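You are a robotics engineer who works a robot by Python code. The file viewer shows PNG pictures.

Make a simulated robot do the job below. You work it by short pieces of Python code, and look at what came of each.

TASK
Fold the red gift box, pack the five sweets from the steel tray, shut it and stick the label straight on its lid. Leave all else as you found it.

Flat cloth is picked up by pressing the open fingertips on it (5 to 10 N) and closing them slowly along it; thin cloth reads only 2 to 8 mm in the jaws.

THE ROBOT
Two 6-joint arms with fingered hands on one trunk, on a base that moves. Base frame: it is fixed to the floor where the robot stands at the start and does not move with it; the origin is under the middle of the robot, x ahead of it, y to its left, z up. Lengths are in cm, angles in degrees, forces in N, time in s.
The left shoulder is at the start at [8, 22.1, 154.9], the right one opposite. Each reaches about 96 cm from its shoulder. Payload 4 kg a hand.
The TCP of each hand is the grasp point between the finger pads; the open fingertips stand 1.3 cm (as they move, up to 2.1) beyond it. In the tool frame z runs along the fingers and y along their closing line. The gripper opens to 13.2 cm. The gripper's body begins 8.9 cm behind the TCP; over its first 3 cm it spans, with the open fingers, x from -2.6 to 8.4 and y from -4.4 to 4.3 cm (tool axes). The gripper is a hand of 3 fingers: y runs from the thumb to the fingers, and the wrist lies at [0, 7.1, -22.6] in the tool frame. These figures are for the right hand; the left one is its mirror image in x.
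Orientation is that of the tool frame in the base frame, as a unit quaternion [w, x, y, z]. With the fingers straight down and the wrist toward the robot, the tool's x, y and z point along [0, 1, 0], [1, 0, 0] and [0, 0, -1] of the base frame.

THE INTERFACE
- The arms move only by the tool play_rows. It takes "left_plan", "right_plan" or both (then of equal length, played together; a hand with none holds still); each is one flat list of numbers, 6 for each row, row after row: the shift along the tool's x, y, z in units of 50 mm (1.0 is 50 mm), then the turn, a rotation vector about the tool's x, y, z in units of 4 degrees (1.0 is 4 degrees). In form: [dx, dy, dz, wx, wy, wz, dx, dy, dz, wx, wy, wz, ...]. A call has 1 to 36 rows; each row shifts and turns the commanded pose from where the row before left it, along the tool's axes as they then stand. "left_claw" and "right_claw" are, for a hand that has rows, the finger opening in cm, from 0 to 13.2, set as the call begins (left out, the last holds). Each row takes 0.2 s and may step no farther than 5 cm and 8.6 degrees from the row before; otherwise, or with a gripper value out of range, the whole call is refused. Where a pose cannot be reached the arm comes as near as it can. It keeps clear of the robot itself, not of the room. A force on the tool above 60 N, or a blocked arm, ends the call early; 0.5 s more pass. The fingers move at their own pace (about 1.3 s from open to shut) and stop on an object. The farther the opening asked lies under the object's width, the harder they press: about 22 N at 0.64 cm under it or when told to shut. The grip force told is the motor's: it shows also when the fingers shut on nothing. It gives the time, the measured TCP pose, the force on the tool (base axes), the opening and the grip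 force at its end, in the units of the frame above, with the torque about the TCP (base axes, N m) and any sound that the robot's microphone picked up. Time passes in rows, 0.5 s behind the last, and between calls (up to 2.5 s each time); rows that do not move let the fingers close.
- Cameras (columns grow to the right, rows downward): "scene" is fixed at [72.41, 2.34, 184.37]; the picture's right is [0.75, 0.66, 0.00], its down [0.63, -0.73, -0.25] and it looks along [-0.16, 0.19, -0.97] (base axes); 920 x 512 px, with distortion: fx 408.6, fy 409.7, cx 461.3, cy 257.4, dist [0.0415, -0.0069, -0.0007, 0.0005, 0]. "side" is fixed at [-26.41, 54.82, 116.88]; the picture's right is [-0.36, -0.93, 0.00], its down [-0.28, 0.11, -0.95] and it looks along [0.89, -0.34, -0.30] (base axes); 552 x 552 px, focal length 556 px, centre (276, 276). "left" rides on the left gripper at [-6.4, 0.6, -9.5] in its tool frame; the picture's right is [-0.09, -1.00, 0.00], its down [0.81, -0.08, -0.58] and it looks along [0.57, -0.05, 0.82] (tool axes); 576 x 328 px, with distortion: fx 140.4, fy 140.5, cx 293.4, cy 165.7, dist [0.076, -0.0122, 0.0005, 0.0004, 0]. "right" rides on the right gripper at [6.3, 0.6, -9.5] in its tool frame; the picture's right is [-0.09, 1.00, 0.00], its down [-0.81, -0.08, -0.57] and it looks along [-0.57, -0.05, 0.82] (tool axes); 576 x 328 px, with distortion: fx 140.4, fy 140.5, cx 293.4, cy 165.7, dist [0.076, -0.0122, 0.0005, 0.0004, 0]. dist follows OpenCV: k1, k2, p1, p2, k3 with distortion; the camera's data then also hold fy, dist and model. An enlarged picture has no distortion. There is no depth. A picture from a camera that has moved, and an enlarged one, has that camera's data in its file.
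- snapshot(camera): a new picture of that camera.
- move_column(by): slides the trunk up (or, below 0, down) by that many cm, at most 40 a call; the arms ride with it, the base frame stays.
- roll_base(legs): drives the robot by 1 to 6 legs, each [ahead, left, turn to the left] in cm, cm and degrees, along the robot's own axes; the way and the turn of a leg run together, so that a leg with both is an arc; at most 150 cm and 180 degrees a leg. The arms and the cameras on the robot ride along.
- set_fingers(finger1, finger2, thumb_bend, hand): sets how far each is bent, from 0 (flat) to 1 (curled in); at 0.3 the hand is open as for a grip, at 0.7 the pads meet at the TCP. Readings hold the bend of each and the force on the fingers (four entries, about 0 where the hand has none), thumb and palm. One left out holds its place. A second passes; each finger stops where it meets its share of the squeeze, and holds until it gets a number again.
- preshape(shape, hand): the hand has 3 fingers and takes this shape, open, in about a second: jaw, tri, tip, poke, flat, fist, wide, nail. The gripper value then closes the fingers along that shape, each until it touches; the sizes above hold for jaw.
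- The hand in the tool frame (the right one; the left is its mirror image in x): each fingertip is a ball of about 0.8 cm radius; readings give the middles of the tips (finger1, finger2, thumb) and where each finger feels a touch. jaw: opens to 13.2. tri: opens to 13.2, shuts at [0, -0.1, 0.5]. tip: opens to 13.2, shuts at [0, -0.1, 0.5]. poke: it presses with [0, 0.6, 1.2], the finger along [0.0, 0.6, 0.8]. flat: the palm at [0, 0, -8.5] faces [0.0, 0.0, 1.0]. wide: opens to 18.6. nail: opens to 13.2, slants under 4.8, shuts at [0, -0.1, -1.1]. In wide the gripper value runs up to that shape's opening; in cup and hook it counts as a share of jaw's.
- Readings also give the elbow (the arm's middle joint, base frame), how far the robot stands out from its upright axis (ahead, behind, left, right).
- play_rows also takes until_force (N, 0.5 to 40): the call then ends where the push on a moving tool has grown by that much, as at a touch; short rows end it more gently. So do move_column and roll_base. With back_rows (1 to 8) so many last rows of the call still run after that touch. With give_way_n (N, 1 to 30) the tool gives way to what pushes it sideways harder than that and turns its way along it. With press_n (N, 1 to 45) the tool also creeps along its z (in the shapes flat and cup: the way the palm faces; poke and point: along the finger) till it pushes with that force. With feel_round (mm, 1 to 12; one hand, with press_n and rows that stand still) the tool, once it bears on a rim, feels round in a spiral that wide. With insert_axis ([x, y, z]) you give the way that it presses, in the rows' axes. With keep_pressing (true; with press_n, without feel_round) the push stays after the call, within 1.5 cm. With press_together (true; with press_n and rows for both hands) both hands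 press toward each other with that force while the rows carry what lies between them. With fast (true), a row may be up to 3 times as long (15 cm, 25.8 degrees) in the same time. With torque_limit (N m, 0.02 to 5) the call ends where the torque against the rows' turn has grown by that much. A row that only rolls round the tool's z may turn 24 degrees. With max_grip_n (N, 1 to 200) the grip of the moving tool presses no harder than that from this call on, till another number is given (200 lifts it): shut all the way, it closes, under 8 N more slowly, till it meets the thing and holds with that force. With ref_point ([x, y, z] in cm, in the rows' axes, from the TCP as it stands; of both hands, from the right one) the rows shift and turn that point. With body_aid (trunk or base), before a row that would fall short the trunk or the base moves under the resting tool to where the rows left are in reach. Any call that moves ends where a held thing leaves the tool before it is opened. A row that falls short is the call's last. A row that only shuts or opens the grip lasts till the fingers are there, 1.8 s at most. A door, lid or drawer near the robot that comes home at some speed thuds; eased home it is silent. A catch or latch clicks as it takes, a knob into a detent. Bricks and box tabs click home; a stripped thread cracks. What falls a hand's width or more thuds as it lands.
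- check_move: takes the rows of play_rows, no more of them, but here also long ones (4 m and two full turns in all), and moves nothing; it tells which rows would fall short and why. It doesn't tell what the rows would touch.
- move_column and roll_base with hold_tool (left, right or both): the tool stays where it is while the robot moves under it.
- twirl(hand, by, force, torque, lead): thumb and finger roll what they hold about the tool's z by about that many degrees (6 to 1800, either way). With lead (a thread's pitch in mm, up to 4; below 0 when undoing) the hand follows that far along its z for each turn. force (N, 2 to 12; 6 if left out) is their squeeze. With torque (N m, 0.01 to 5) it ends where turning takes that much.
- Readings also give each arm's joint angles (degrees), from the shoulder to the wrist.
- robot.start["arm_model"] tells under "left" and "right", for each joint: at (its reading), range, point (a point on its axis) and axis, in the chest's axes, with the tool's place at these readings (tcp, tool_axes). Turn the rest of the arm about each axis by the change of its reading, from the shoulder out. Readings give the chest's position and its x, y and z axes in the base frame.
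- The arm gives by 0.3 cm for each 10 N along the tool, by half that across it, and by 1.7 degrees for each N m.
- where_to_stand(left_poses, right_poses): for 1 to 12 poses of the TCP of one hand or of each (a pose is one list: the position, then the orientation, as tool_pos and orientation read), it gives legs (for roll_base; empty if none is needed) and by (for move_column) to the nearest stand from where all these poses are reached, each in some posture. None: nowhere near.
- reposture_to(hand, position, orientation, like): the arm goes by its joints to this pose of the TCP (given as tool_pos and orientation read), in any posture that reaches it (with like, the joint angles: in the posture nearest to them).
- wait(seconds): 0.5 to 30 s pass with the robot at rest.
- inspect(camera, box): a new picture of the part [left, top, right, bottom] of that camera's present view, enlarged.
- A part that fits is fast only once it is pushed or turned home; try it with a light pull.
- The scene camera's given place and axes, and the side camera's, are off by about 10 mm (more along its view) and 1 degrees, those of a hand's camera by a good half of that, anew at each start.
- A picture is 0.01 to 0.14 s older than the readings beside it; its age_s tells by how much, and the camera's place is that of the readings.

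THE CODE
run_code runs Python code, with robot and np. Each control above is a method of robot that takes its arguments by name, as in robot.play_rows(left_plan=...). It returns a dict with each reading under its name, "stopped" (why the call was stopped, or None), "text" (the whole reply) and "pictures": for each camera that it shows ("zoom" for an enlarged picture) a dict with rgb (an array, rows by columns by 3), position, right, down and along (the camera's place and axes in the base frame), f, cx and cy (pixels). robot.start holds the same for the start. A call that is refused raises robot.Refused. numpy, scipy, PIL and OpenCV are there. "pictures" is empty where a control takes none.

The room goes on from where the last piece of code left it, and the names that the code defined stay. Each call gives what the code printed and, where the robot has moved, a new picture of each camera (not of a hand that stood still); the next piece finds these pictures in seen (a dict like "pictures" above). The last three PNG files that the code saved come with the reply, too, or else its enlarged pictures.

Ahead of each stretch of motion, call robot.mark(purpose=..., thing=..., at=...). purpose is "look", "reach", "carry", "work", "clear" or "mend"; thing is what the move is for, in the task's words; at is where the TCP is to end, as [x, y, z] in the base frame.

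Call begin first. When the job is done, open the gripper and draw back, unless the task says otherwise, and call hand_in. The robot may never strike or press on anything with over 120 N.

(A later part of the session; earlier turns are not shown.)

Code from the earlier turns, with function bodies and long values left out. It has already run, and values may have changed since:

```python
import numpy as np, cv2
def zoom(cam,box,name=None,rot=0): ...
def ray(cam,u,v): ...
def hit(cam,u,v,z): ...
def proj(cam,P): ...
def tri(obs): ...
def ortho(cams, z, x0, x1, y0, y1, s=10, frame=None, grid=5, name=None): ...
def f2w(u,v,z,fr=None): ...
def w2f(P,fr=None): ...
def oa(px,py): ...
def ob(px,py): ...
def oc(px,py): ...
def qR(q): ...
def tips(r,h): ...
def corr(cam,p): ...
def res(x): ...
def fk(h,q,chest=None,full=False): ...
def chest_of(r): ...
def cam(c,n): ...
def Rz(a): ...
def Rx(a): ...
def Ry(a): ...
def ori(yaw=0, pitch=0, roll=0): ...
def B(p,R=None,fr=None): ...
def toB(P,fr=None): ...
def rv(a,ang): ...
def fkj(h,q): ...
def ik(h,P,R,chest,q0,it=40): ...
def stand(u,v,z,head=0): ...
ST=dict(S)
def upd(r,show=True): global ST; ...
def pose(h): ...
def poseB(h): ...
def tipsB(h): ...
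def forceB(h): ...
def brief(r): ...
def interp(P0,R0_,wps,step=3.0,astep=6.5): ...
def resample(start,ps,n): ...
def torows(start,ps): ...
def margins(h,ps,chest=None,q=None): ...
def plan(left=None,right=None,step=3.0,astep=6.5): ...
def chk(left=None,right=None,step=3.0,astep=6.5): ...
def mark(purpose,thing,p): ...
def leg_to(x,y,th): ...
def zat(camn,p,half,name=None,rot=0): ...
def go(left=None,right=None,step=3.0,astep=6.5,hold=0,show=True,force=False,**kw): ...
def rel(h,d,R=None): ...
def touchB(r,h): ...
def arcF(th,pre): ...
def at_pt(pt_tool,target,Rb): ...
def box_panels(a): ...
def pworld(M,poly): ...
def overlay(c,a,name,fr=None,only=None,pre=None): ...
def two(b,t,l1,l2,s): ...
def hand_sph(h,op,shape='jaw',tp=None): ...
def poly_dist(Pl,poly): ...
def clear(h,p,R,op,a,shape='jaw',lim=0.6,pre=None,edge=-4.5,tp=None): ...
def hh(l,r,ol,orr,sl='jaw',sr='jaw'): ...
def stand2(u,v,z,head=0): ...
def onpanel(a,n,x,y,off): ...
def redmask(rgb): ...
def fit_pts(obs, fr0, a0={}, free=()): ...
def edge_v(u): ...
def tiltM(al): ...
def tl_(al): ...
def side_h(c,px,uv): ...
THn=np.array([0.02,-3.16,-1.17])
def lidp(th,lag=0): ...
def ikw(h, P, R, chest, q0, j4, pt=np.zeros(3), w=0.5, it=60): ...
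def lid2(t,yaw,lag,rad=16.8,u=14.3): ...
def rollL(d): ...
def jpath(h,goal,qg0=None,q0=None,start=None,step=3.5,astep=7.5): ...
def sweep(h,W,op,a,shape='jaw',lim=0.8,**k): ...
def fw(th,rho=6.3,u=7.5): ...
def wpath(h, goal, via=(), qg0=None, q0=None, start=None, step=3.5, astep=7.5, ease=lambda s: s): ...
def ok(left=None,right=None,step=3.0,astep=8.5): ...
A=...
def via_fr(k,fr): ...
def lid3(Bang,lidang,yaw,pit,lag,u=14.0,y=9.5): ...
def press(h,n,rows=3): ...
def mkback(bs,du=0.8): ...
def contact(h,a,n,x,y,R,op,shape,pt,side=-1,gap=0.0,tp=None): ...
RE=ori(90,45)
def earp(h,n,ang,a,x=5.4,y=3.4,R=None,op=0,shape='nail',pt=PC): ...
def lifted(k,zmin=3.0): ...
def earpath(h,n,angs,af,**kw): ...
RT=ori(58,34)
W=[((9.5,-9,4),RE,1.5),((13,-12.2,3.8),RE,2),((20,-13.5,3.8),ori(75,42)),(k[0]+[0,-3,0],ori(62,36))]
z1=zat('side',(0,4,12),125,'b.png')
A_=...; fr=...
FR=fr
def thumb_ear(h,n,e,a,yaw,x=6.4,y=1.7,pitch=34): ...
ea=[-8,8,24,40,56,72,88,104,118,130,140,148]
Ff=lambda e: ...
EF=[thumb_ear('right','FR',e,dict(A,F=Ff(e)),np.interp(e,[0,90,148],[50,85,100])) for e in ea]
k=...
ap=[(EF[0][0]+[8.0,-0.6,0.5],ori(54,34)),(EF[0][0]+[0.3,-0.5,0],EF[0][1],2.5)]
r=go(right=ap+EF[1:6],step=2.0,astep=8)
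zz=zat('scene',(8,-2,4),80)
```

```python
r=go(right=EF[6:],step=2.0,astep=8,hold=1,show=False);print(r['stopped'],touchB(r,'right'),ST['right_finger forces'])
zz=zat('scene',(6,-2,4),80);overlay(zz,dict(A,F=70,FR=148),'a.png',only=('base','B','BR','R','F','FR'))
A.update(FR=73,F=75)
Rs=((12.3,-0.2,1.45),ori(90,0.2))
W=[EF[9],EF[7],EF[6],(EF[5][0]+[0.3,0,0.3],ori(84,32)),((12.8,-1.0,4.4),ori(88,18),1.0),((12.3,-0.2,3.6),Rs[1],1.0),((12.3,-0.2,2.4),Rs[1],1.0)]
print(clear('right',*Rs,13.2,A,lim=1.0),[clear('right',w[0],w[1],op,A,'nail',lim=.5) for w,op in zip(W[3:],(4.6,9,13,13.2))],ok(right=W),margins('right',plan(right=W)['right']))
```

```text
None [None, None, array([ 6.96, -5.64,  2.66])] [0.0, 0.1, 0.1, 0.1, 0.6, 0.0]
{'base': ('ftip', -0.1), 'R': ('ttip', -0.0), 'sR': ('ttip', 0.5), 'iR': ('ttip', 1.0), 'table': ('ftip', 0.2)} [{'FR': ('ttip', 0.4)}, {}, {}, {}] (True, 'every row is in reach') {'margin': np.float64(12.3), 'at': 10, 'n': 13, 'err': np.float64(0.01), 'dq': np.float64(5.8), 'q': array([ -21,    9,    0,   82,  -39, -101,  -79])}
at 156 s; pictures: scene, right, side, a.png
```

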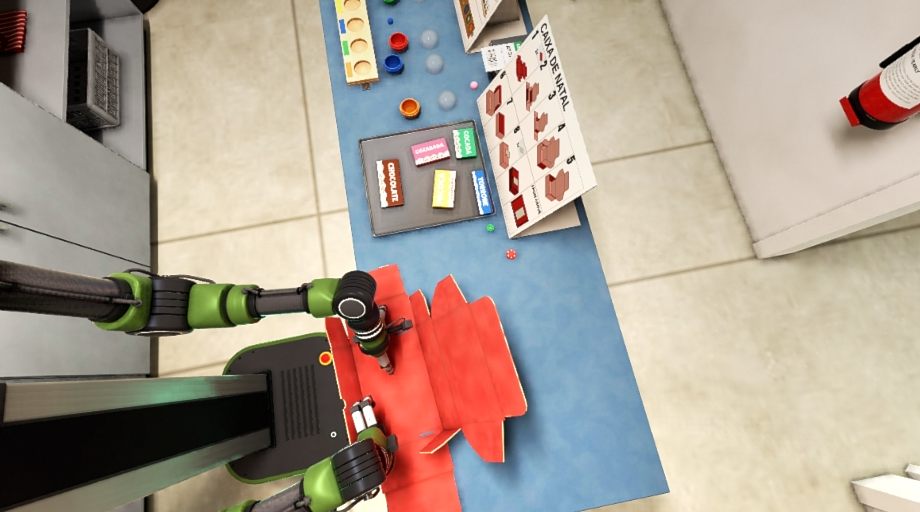

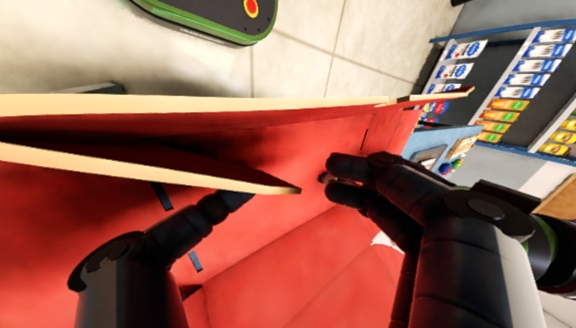

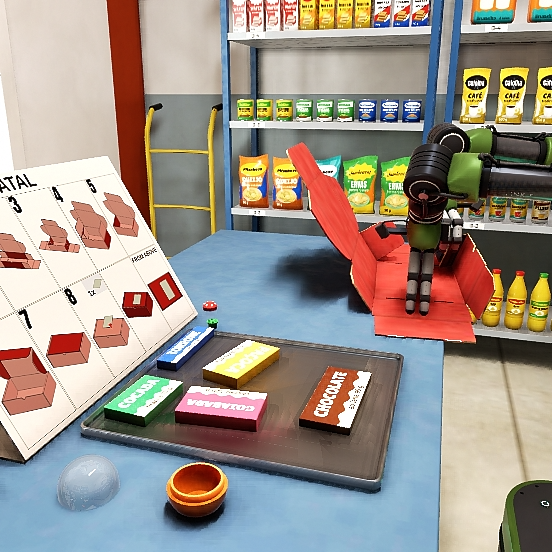

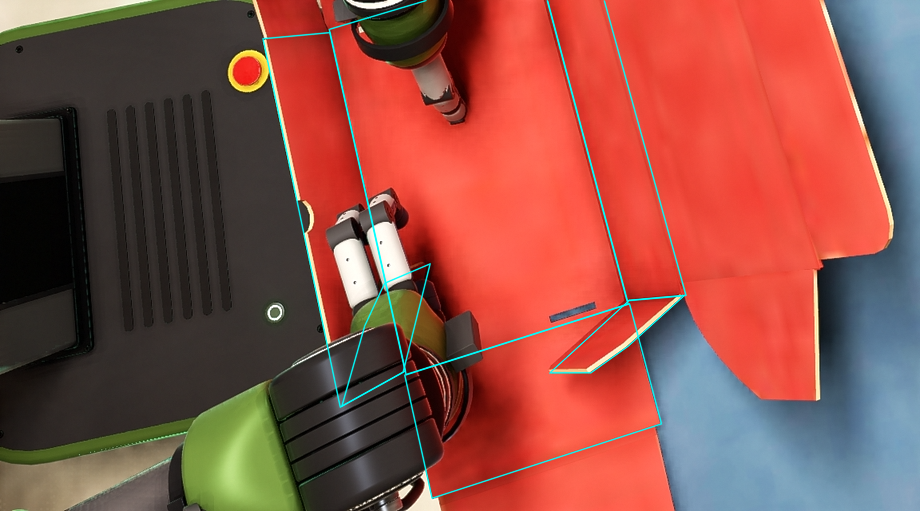

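```python
mark('work','red gift box: hold the base down',Rs[0])
r=go(right=W[:4],step=2.2,astep=8,show=False)
r=go(right=W[4:],astep=6,right_claw=13.2,show=False)
r=go(right=[(np.array(Rs[0])+[0,0,0.15],Rs[1],0.4)],hold=3,press_n=20,keep_pressing=True)
print(tipsB('right'))
A.update(B=56,F=75,FL=-8)
Bf=lambda e:np.interp(e,[0,20,60,110,148],[57,64,62,56,52])
EBL=[thumb_ear('left','BL',e,dict(A,B=Bf(e)),np.interp(e,[0,90,148],[-122,-92,-80])) for e in ea]
q=[0,10,0,80,0,-80,110]
for e,k in zip(ea,EBL):
    q,er,m=ik('left',*B(*k),chest_of(ST),q);print(e,k[0],clear('left',*k,4.6,dict(A,B=Bf(e),BL=e),'nail',lim=0.6,edge=-4),hh(k,poseB('right'),4.6,13.2,'nail','jaw')[0],np.round(q).astype(int),round(er,1))
```

```text
t 161.6 stopped: None
  left tcp [-11.57   0.23   1.45] F [-0.44  2.92 19.4 ] open 13.15 grip 0.1 ff [2.8, 7.6, 0.1, 0.0, 9.1, 0.1] q [ -7   3   0  89  39 -86  97]
  right tcp [12.42 -0.07  1.39] F [ 2.13 -2.79 19.4 ] open 13.12 grip 0.1 ff [6.4, 4.2, 0.1, 0.1, 9.5, 0.0] q [ -21    9    0   81  -39 -100  -78]
    left_mean force : [1.71, 3.27, 19.7]
    left_still pressing with : 20
    left_touch : [[-1.13, 7.41, 1.1], [1.27, 7.73, 1.13], [0.01, -7.48, 0.92]]
    right_mean force : [0.45, -3.68, 23.41]
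    right_still pressing with : 20
    right_touch : [[1.24, 7.74, 1.13], [-1.17, 7.41, 1.08], [-0.02, -7.57, 1.05]]
    right joints allow a turn about the tool's z of : [30.0, -90.0]
[[ 4.93 -1.33  1.04]
 [ 4.92  1.07  1.  ]
 [20.02 -0.12  0.98]]
-8 [-15.79   8.96   2.55] {'BL': ('ttip', -0.7)} 17.8 [ -1  22   0  64  -5 -84 245] 0.0
8 [-15.98   7.53   2.55] {'BL': ('ttip', -0.1)} 17.4 [ -1  19   0  69  -6 -86 247] 0.0
24 [-15.6    6.09   3.21] {'BL': ('ttip', 0.0)} 16.6 [ -1  16   0  75  -6 -89 252] 0.0
40 [-14.77   4.94   3.97] {'BL': ('ttip', 0.0)} 15.3 [ -2  13   0  80  -6 -92 258] 0.0
56 [-13.54   4.04   4.65] {'BL': ('ttip', 0.0)} 13.8 [ -4  11   0  84  -6 -95 265] 0.0
72 [-11.99   3.56   5.25] {'BL': ('ttip', 0.0)} 12.1 [ -6   9   0  87  -6 -97 272] 0.0
88 [-10.25   3.53   5.69] {'BL': ('ttip', 0.0)} 10.3 [ -8   9   0  88  -6 -99 280] 0.0
104 [-8.45  3.83  5.88] {'BL': ('ttip', 0.1)} 8.8 [-10   9   0  88  -6 -99 286] 0.0
118 [-6.92  4.41  5.8 ] {'BL': ('ttip', 0.1)} 7.8 [-12  10   0  87  -6 -99 290] 0.0
130 [-5.71  5.14  5.54] {'BL': ('ttip', 0.1)} 6.9 [-14  12   0  84  -5 -99 294] 0.0
140 [-4.82  5.87  5.2 ] {'BL': ('ttip', 0.1)} 6.1 [-14  13   0  82  -5 -98 297] 0.0
148 [-4.2   6.54  4.85] {'BL': ('ttip', 0.1)} 5.5 [-15  14   0  80  -5 -97 300] 0.0
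at 162 s; pictures: scene, right, side
```

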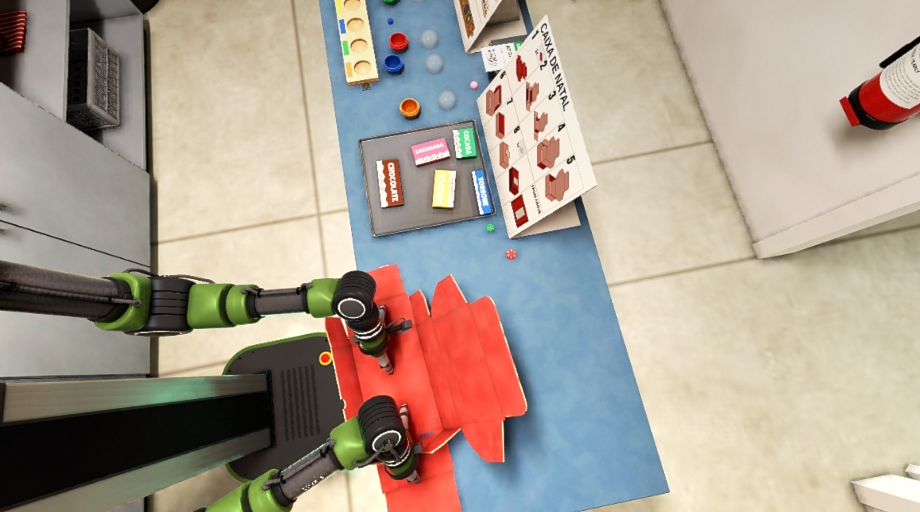

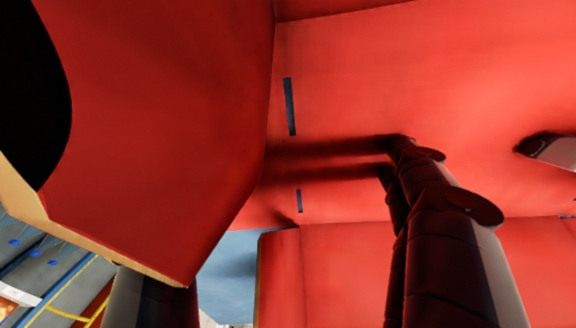

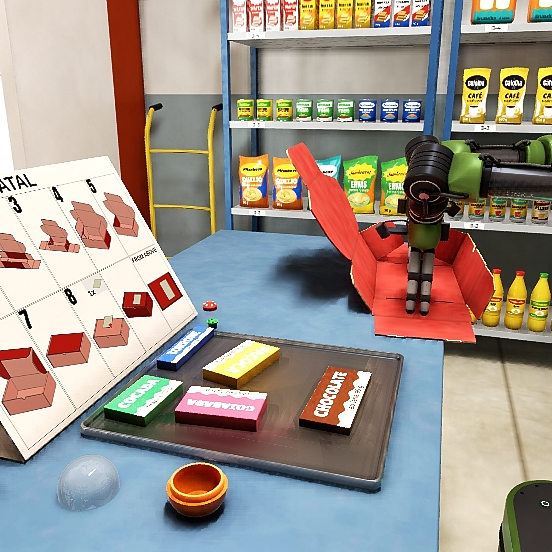

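```python
ea=[0,12,26,40,56,72,88,104,118,130,140,148]
EBL=[thumb_ear('left','BL',e,dict(A,B=Bf(e)),np.interp(e,[0,90,148],[-122,-92,-80]),y=2.0) for e in ea]
pl,Rl=poseB('left')
s0=(pl+[-3,0,3.5],Rl)
pre=(EBL[0][0]+[-7.5,1.2,0.6],EBL[0][1])
q0=ik('left',*B(*s0),chest_of(ST),ST['left_joint angles'])[0]
J,qg=wpath('left',pre,via=[(-24,1,8),(-28,5,7)],qg0=[5,22,0,64,-5,-84,-115],start=s0,q0=q0,astep=8.0)
W=J+[(EBL[0][0]+[-0.3,0.9,0],EBL[0][1],2.5)]
print(len(J),[clear('left',w[0],w[1],op,A,'nail',lim=.8) for w,op in zip(J[:9],np.linspace(13.2,4.6,9))],sweep('left',[s0]+W,4.6,A,'nail'),ok(left=[s0]+W))
mark('reach','red gift box: back-left ear',W[-1][0])
r=go(left=[(pl+[0,0,1.2],Rl),s0],show=False)
upd(robot.preshape(shape='nail',hand='left'),show=False)
r=go(left=W,astep=8.5,left_claw=4.6)
print(tipsB('left'))
zz=zat('scene',(-10,4,4),90);overlay(zz,A,'a.png',only=('base','B','BL','L','F','FL'))
```

```text
30 [{}, {}, {}, {}, {}, {}, {}, {}, {}] {'BL': ('ttip', 0.4, 37)} (True, 'every row is in reach')
t 172.5 stopped: None
  left tcp [-16.16   9.26   2.61] F [ 0.95  0.37 -0.4 ] open 4.63 grip 0.0 ff [0.1, 0.0, 0.0, 0.0, 0.1, 0.1] q [   0   22    0   66   -5  -85 -116]
  right tcp [12.27 -0.06  1.36] F [ 4.21 -1.59 21.9 ] open 13.16 grip 0.2 ff [7.2, 4.0, 0.1, 0.0, 10.0, 0.0] q [ -21    9    0   81  -39 -100  -78]
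    right_still pressing with : 20
    right_touch : [[1.11, 7.72, 1.14], [-1.15, 7.53, 1.08], [-0.01, -7.42, 1.12]]
    left joints allow a turn about the tool's z of : [50.0, -70.0]
[[-15.17   7.22   5.31]
 [-13.88   9.22   5.3 ]
 [-19.04  10.97   1.77]]
at 173 s; pictures: scene, left, side, a.png
```

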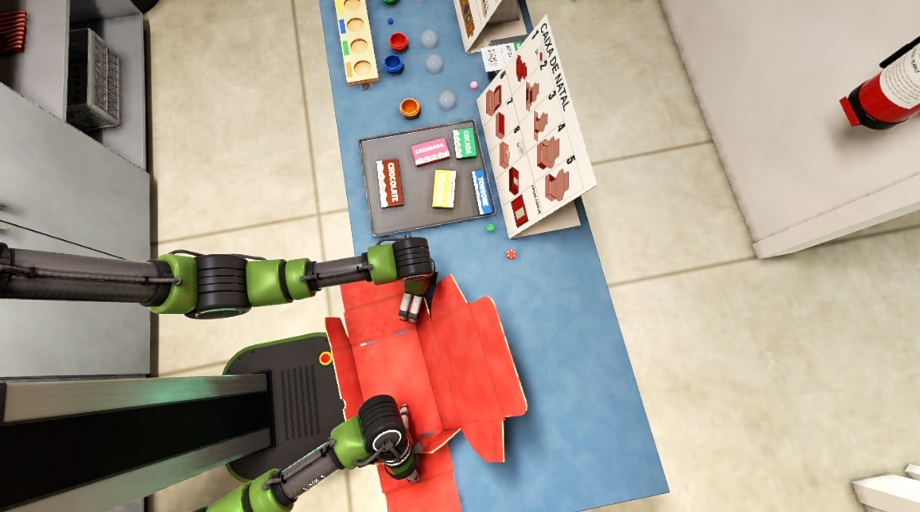

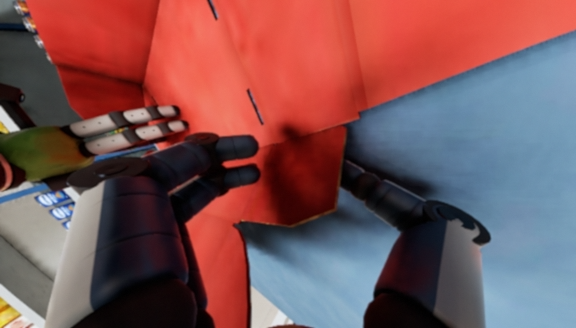

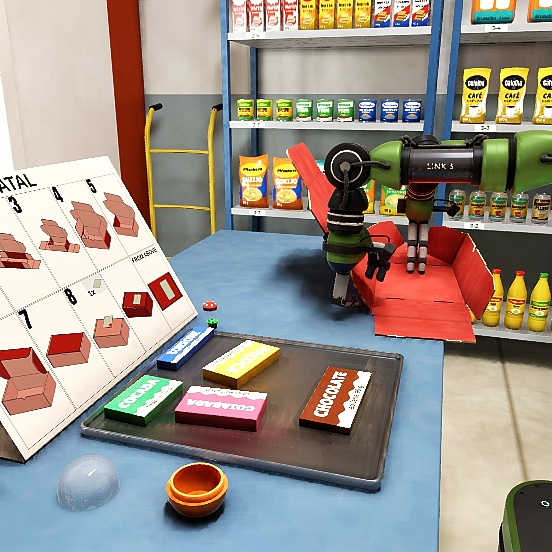

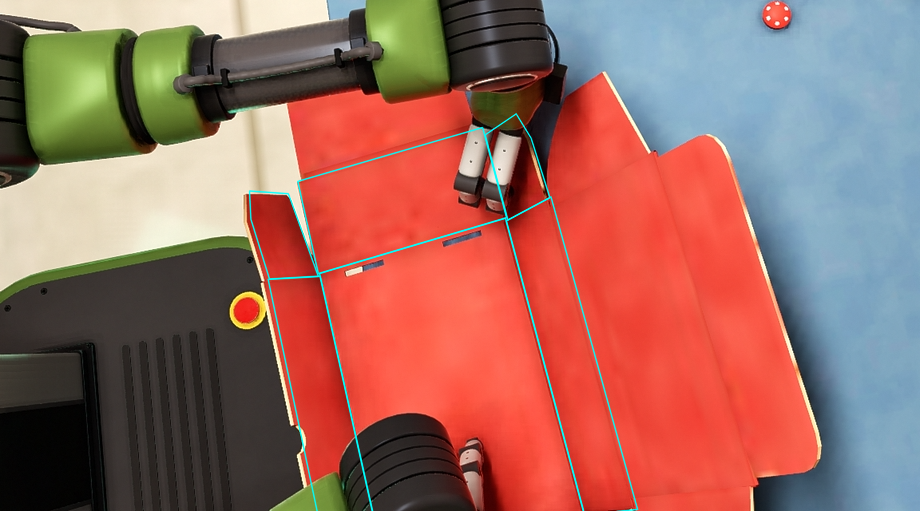

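```python
mark('work','red gift box: fold in the back-left ear',EBL[-1][0])
r=go(left=EBL,step=2.0,astep=8,hold=1,show=False);print(r['stopped'],touchB(r,'left'),ST['left_finger forces'])
zz=zat('scene',(-10,4,4),90);overlay(zz,dict(A,B=52,BL=148),'a.png',only=('base','B','BL','L','F','FL'))
A.update(BL=73,F=73)
ef=[-8,8,24,40,56,72,88,104,118,130,140,148]
EFL=[thumb_ear('left','FL',e,dict(A,F=Ff(e)),-np.interp(e,[0,90,148],[50,85,100])) for e in ef]
W=[EBL[9],EBL[7],EBL[5],(EBL[4][0]+[-2.5,-0.5,0],EBL[4][1]),((-20.5,-2,3.6),ori(-75,34)),((-21.5,-7.5,3.0),ori(-54,34)),(EFL[0][0]+[-2.5,-1.0,0],EFL[0][1]),(EFL[0][0]+[-0.3,-0.9,0],EFL[0][1])]
print(sweep('left',W[3:],4.6,A,'nail'),ok(left=W+EFL[1:]))
for w in W[3:]: print(clear('left',w[0],w[1],4.6,A,'nail',lim=1.0,edge=-4))
```

```text
None [None, None, array([-7.02,  7.03,  3.52])] [0.0, 0.1, 0.1, 0.1, 0.6, 0.1]
{'BL': ('tprox', -1.1, 0), 'FL': ('ftip', 0.2, 14)} (True, 'every row is in reach')
{'BL': ('ftip', -0.2)}
{}
{}
{'FL': ('ftip', 0.4)}
{'FL': ('ftip', 0.2)}
at 175 s; pictures: scene, left, side, a.png
```

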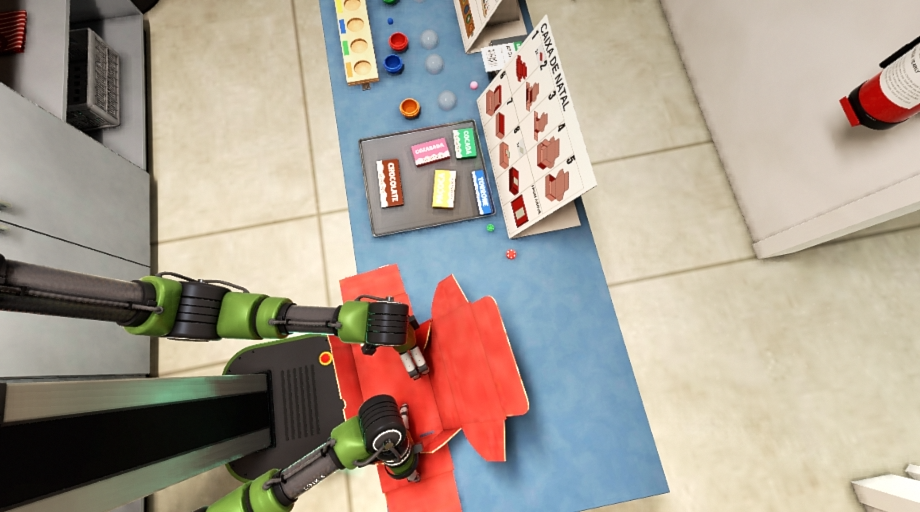

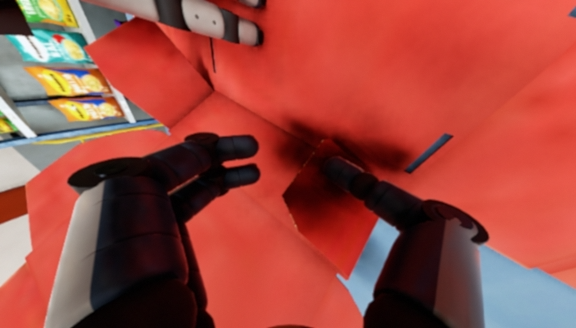

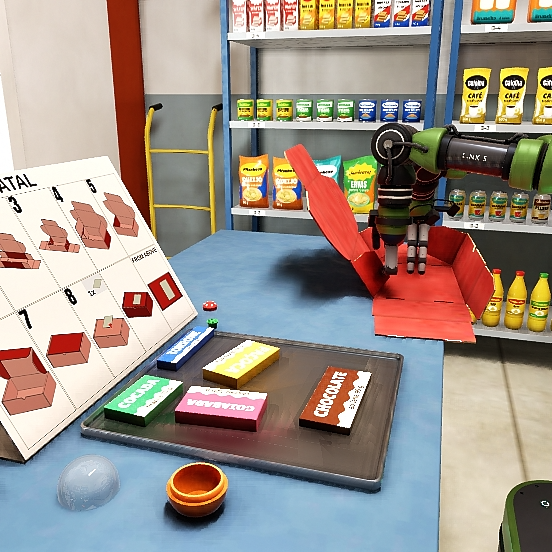

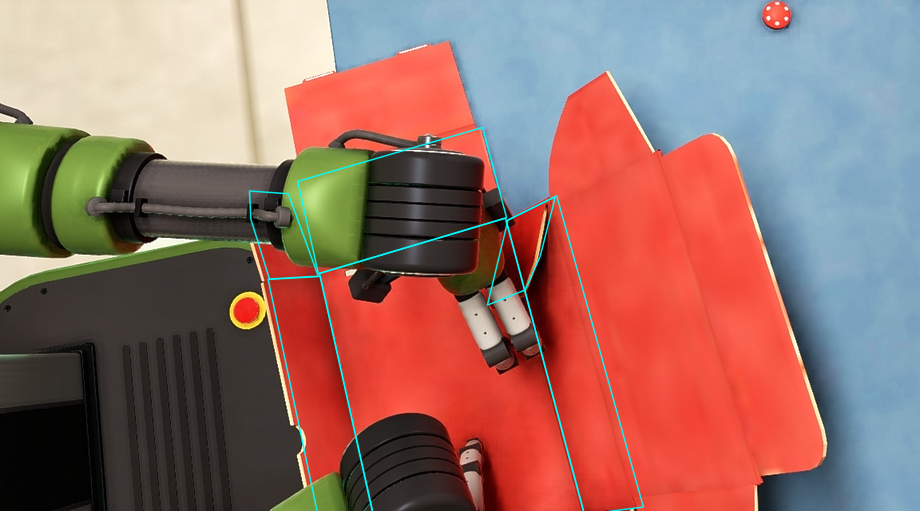

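```python
W=[EBL[9],EBL[7],EBL[5],((-13.2,0.3,4.6),ori(-90,34)),((-17.5,-2.5,3.8),ori(-75,34)),((-21.5,-7.0,3.0),ori(-54,34)),(EFL[0][0]+[-2.5,-0.6,0],EFL[0][1]),(EFL[0][0]+[-0.3,-0.6,0],EFL[0][1])]
for w in W[2:]: print(clear('left',w[0],w[1],4.6,A,'nail',lim=0.8,edge=-4))
mark('reach','red gift box: front-left ear',W[-1][0])
r=go(left=W,step=2.4,astep=8,show=False)
zz=zat('scene',(-10,0,4),90);overlay(zz,A,'a.png',only=('base','B','BL','L','F','FL'))
mark('work','red gift box: fold in the front-left ear',EFL[-1][0])
r=go(left=EFL[1:6],step=1.6,astep=8,show=False);print(r['stopped'],touchB(r,'left'),ST['left_finger forces'])
f=np.linalg.norm(forceB('left'));print(f)
if f<2.5:
    r=go(left=EFL[6:],step=2.0,astep=8,hold=1);print(touchB(r,'left'))
zz=zat('scene',(-10,0,4),90);overlay(zz,dict(A,F=68,FL=148),'b.png',only=('base','B','BL','L','F','FL'))
```

```text
{'BL': ('ttip', 0.1)}
{}
{}
{}
{'FL': ('ttip', 0.6)}
{'FL': ('ttip', 0.4)}
None [None, None, array([-14.64,  -2.63,   3.24])] [0.1, 0.1, 0.1, 0.0, 0.9, 0.0]
1.3190905958272918
t 183.5 stopped: None
  left tcp [-4.2  -5.66  4.2 ] F [-0.47  0.18  0.6 ] open 4.61 grip 0.1 ff [0.1, 0.1, 0.0, 0.0, 0.6, 0.1] q [-20  -1   0  98  -6 -98 -75]
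  right tcp [12.08 -0.02  1.4 ] F [ 1.26 -1.8  21.1 ] open 13.18 grip 0.1 ff [5.7, 4.8, 0.0, 0.0, 10.2, 0.0] q [ -21    9    0   81  -39 -100  -78]
    left_touch : [None, None, [-0.49, -3.26, -0.16]]
    right_still pressing with : 20
    right_touch : [[1.14, 7.37, 1.21], [-1.17, 7.42, 1.23], [0.04, -7.51, 1.27]]
    left joints allow a turn about the tool's z of : [90.0, -30.0]
[None, None, array([-7.04, -5.66,  2.52])]
at 183 s; pictures: scene, left, side, a.png, b.png
```

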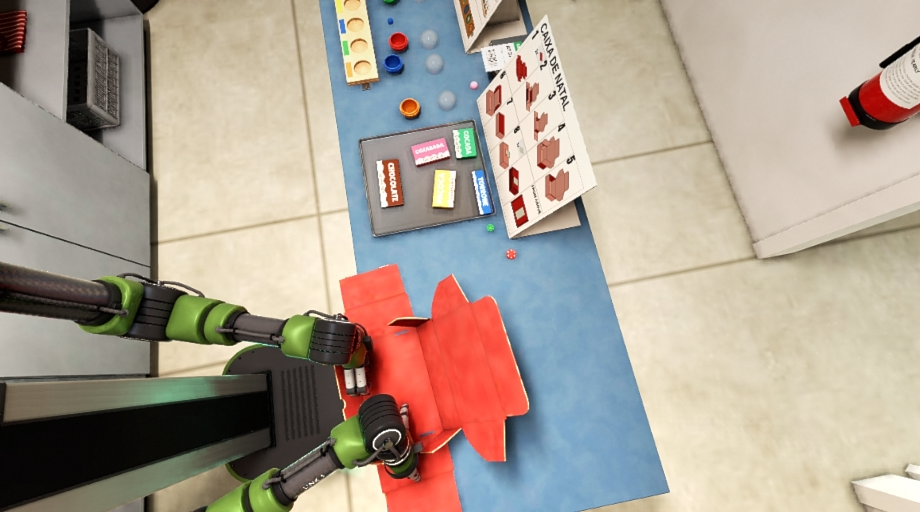

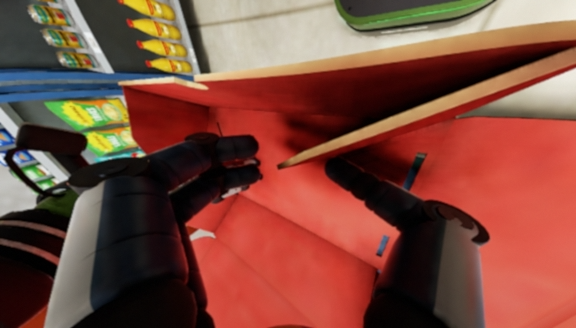

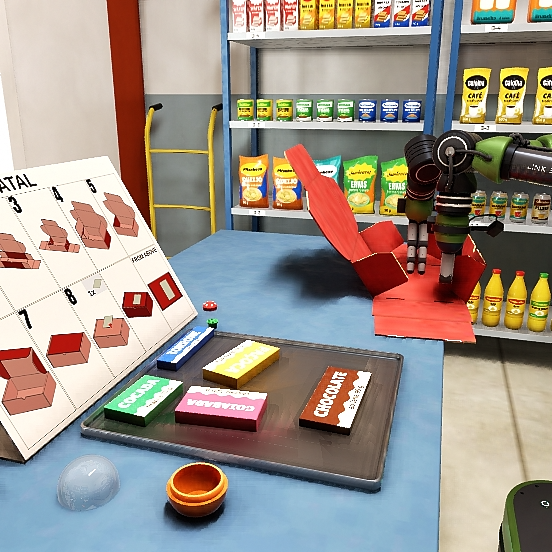

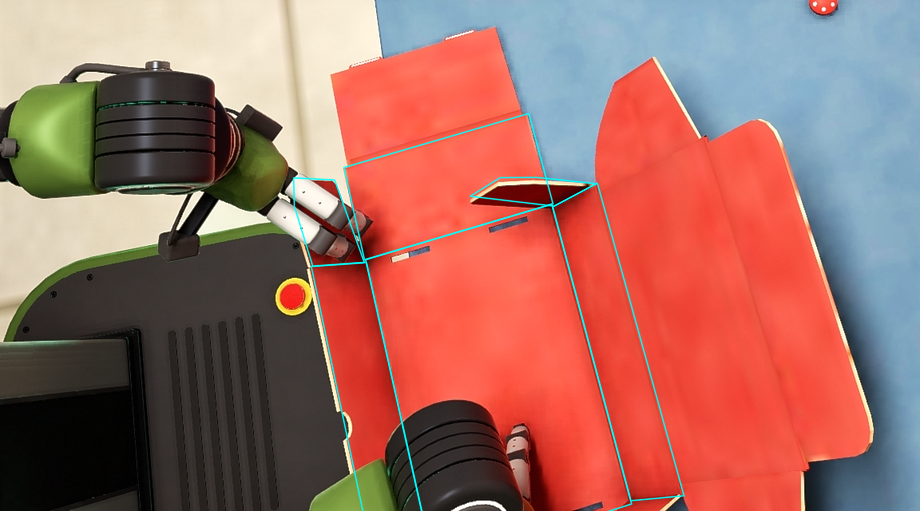

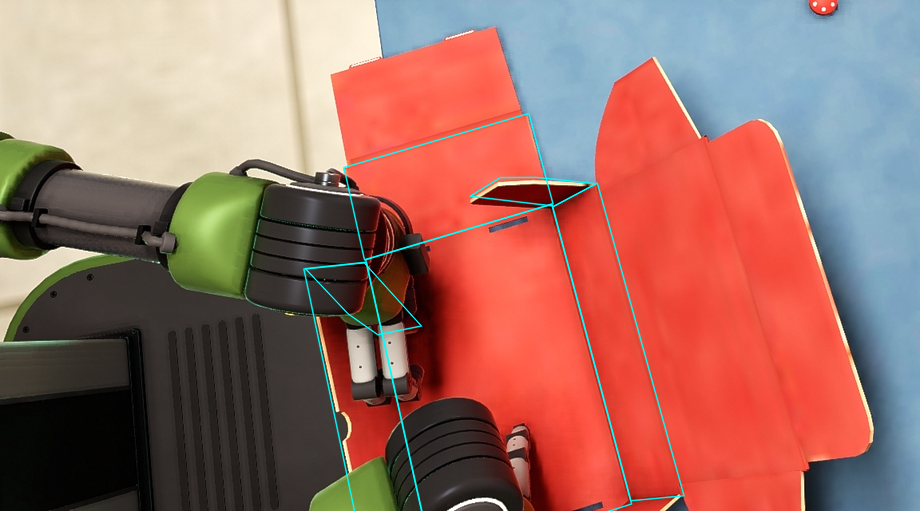

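```python
A.update(FL=74,F=72,B=55)
RS=ori(-90,40)
def sidep(be,ga=0,v=-5.7,x=5.6,pitch=40,sd='L'):
    s=-1 if sd=='L' else 1
    return at_pt(THn,onpanel({sd:be,'i'+sd:ga},'i'+sd,s*x,v,-1.0),ori(s*90,pitch))
k0=at_pt(THn,(-27,-5.7,-1.45),RS)
W=[EFL[9],EFL[7],EFL[5],((-13.3,0.4,4.4),ori(-85,34)),((-20,0,4.5),RS),((-27,-4.5,3.6),RS),(k0[0]+[-4.9,0,2.2],RS),(k0[0]+[-4.9,0,0],RS),k0+(2.0,)]
for w in W[2:]: print(clear('left',w[0],w[1],4.6,A,'nail',lim=0.8,edge=-2.8),end=' ')
WA=[sidep(b,min(b*0.2,3),v=np.interp(b,[15,60],[-5.7,-2.0])) for b in list(range(0,81,8))+[85]]
print(ok(left=W+WA),margins('left',plan(left=W+WA)['left']))
for b,k in zip(list(range(0,81,8))+[85],WA):
    if b in(0,24,56,85): print(b,clear('left',*k,4.6,dict(A,L=b,iL=3,FL=max(74,b),BL=max(74,b)),'nail',lim=0.8,edge=-2.8))
mark('reach','red gift box: left side wall',k0[0])
r=go(left=W,step=2.8,astep=8,show=False);print(r['stopped'],tipsB('left'),ST['left_finger forces'])
z1=zat('side',(-20,0,3),90);overlay(z1,A,'b.png')
```

```text
{'FL': ('ttip', 0.2)} {} {} {} {} {} {'iL': ('ttip', 0.1)} (True, 'every row is in reach') {'margin': np.float64(0.5), 'at': 29, 'n': 30, 'err': np.float64(0.0), 'dq': np.float64(5.9), 'q': array([  -5,    2,    0,  113,    0, -115,  -80])}
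0 {'iL': ('ttip', -0.0)}
24 {'iL': ('ttip', 0.0)}
56 {'iL': ('ttip', 0.1)}
85 {'iL': ('ttip', 0.1)}
None [[-22.16  -6.84   2.26]
 [-22.12  -4.46   2.26]
 [-27.    -5.7   -1.83]] [0.1, 0.0, 0.1, 0.0, 0.1, 0.0]
at 188 s; pictures: scene, left, side, b.png
```

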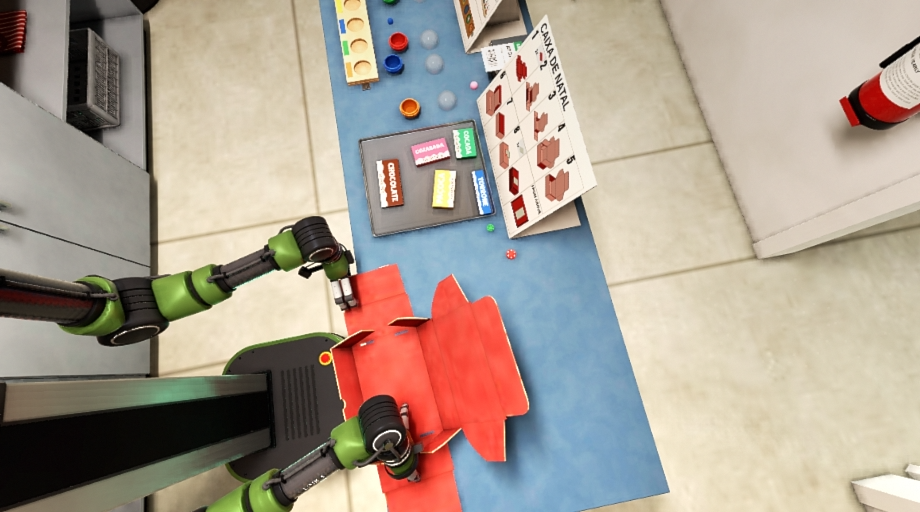

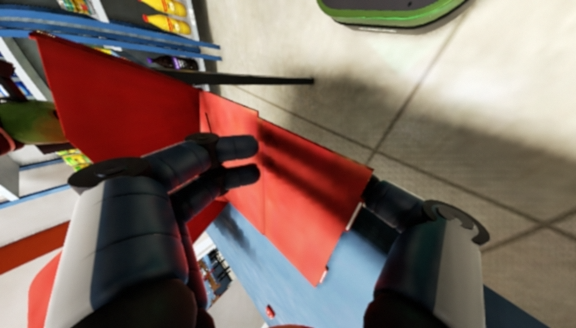

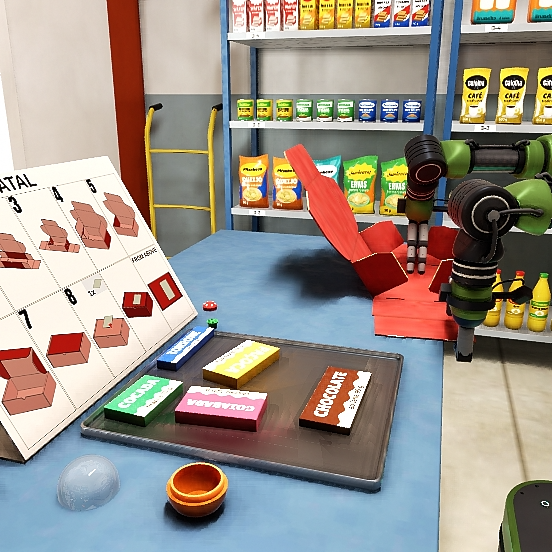

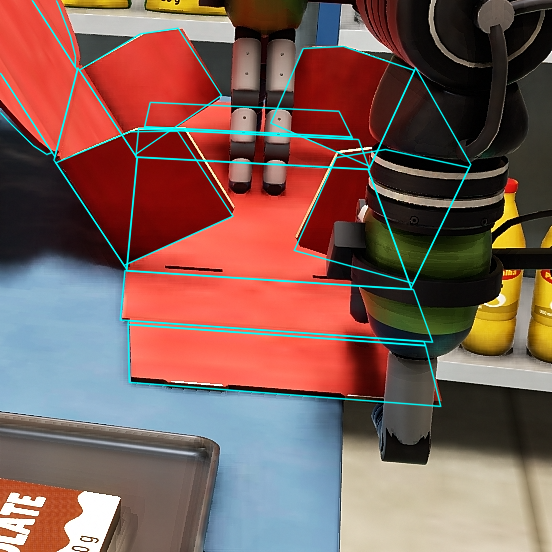

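```python
def sidep(be,ga=0,v=-5.7,x=5.6,pitch=40,sd='L',phi=0):
    s=-1 if sd=='L' else 1
    return at_pt(THn,onpanel({sd:be,'i'+sd:ga},'i'+sd,s*x,v,-1.0),Rx(phi)@ori(s*90,pitch))
bs=list(range(0,81,8))+[85]
WA=[sidep(b,min(b*0.2,3),v=np.interp(b,[15,60],[-5.7,-2.0]),phi=14*b/85) for b in bs]
mark('work','red gift box: raise the left side wall',WA[-1][0])
r=go(left=WA,step=2.5,hold=2)
print(touchB(r,'left'))
z1=zat('side',(-12,0,8),90);overlay(z1,dict(A,L=85,iL=3,FL=88,BL=88),'b.png')
zz=zat('scene',(-10,0,4),90);overlay(zz,dict(A,L=85,iL=3,FL=88,BL=88),'a.png',only=('base','B','BL','L','F','FL'))
```

```text
t 190.8 stopped: None
  left tcp [-11.43  -2.46  15.73] F [-1.44  0.03 -1.4 ] open 4.59 grip 0.0 ff [0.0, 0.0, 0.1, 0.0, 0.8, 0.1] q [  -6   -8    0  122   -3 -101  -80]
  right tcp [12.15  0.07  1.3 ] F [ 1.49 -1.42 20.6 ] open 13.16 grip 0.0 ff [3.8, 5.8, 0.0, 0.0, 9.9, 0.0] q [ -21    9    0   81  -39 -100  -78]
    left_mean force : [-0.2, 0.65, -0.46]
    left_touch : [None, None, [-0.05, -2.62, -0.56]]
    right_mean force : [1.37, -2.79, 19.88]
    right_still pressing with : 20
    right_touch : [[0.98, 7.52, 1.09], [-1.2, 7.54, 1.09], [-0.05, -7.53, 0.98]]
    left joints allow a turn about the tool's z of : [80.0, -20.0]
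[None, None, array([-13.79,  -2.18,  14.49])]
at 191 s; pictures: scene, left, side, b.png, a.png
```

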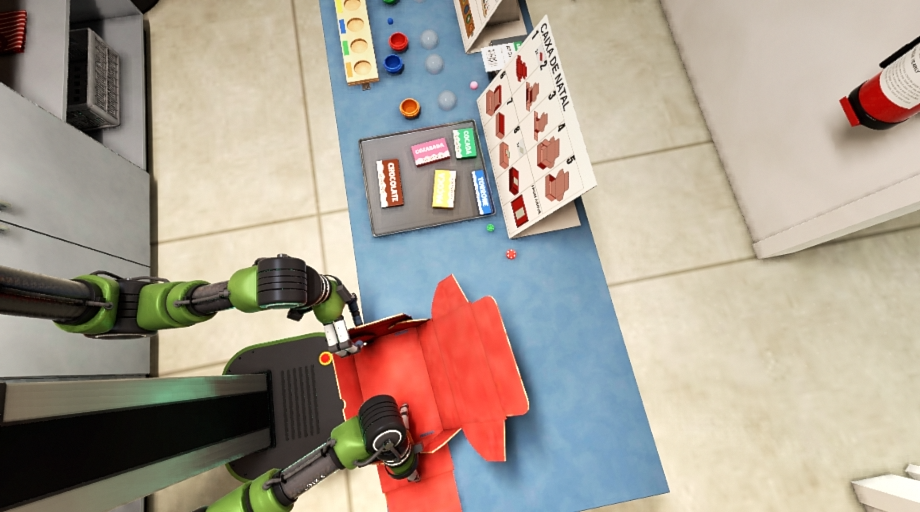

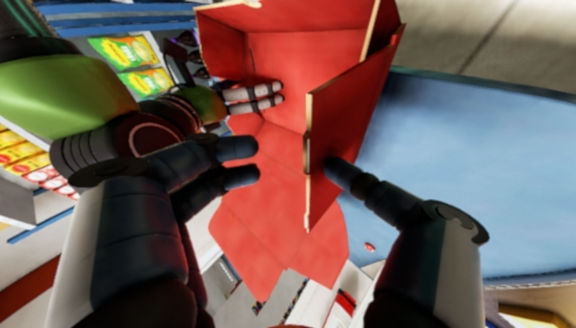

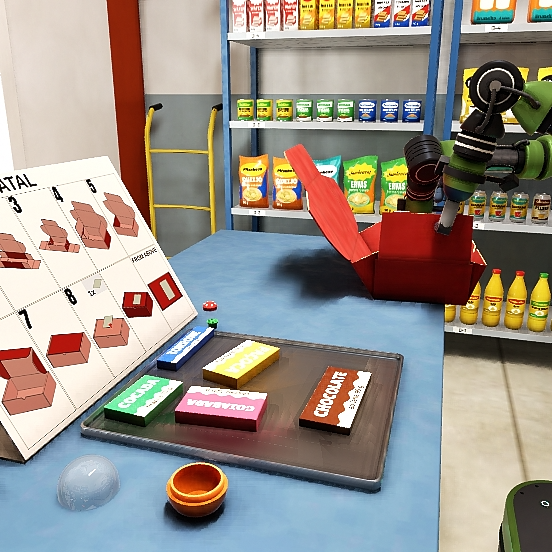

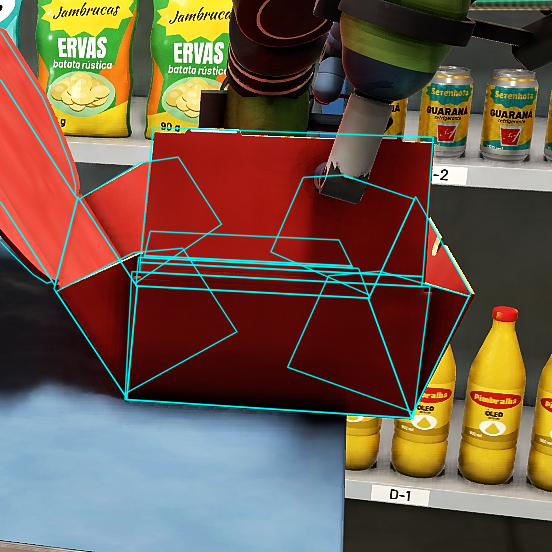

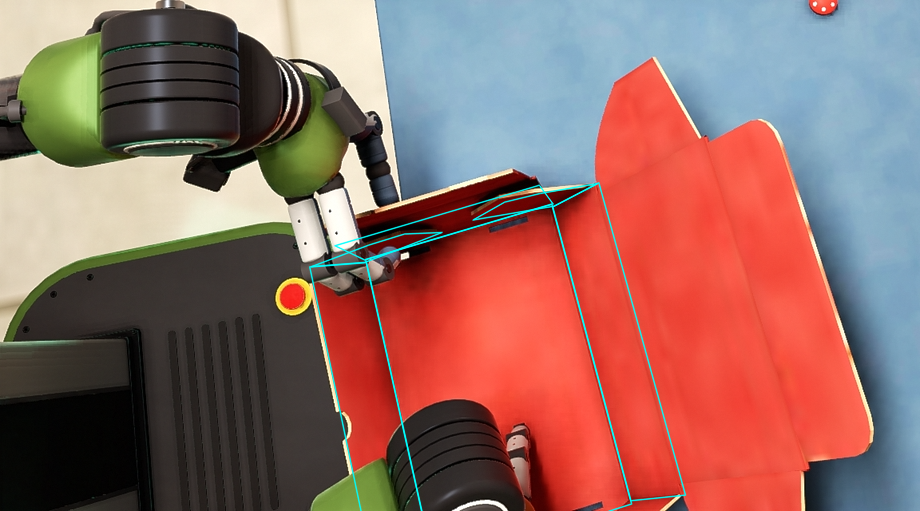

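```python
r=robot.snapshot(camera='scene')
print(r['text'][:3000])
print(A,FR)
```

```text
taken
{'B': 55, 'F': 72, 'lid': np.float64(0.5353166778459202), 'FL': 74, 'FR': 73, 'dR': np.float64(6.016685487443073), 'BR': np.float64(71.86256330803938), 'BL': 73} ((np.float64(62.83622906438479), np.float64(-11.21626683260463)), np.float64(-32.43201741853617))
at 191 s; pictures: none, as the robot has not moved
```

```python
from PIL import Image
for c in ['scene','side','left','right']:
    r=robot.snapshot(camera=c)
    im=r['pictures'][c]['rgb']
    Image.fromarray(im).save(f'/tmp/now_{c}.png')
r=robot.wait(seconds=0.5) if False else None
print(ST.keys() if hasattr(ST,'keys') else ST)
z=zoom('scene',[380,230,640,430],'/tmp/z1.png')
z=zoom('side',[220,200,480,420],'/tmp/z2.png')
```

```text
dict_keys(['stopped', 'text', 'time_s', 'left_tool_pos', 'left_orientation', 'left_force', 'left_wrist_torque', 'left_opening', 'left_finger_force', 'left_shape', 'left_bend', 'left_finger forces', 'left_fingertips', 'left_joint angles', 'left_elbow', 'right_tool_pos', 'right_orientation', 'right_force', 'right_wrist_torque', 'right_opening', 'right_finger_force', 'right_shape', 'right_bend', 'right_finger forces', 'right_fingertips', 'right_joint angles', 'right_elbow', 'trunk travel left (down, up)', 'robot x, y, heading', 'stands out', 'chest position', 'chest axes', 'pictures', 'arm_model', 'right hand out of reach, approached as far as the arm can', "left joints allow a turn about the tool's z of", "right joints allow a turn about the tool's z of", 'left_mean force', 'left_still pressing with', 'left_touch', 'right_mean force', 'right_touch', 'stopped in row 10 (right hand)', 'stopped in row 11 (right hand)', 'stopped in row 12 (right hand)', 'stopped in row 7 (left hand)', 'stopped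 in row 4 (right hand)', 'right_still pressing with'])
at 191 s; pictures: now_right.png, z1.png, z2.png
```

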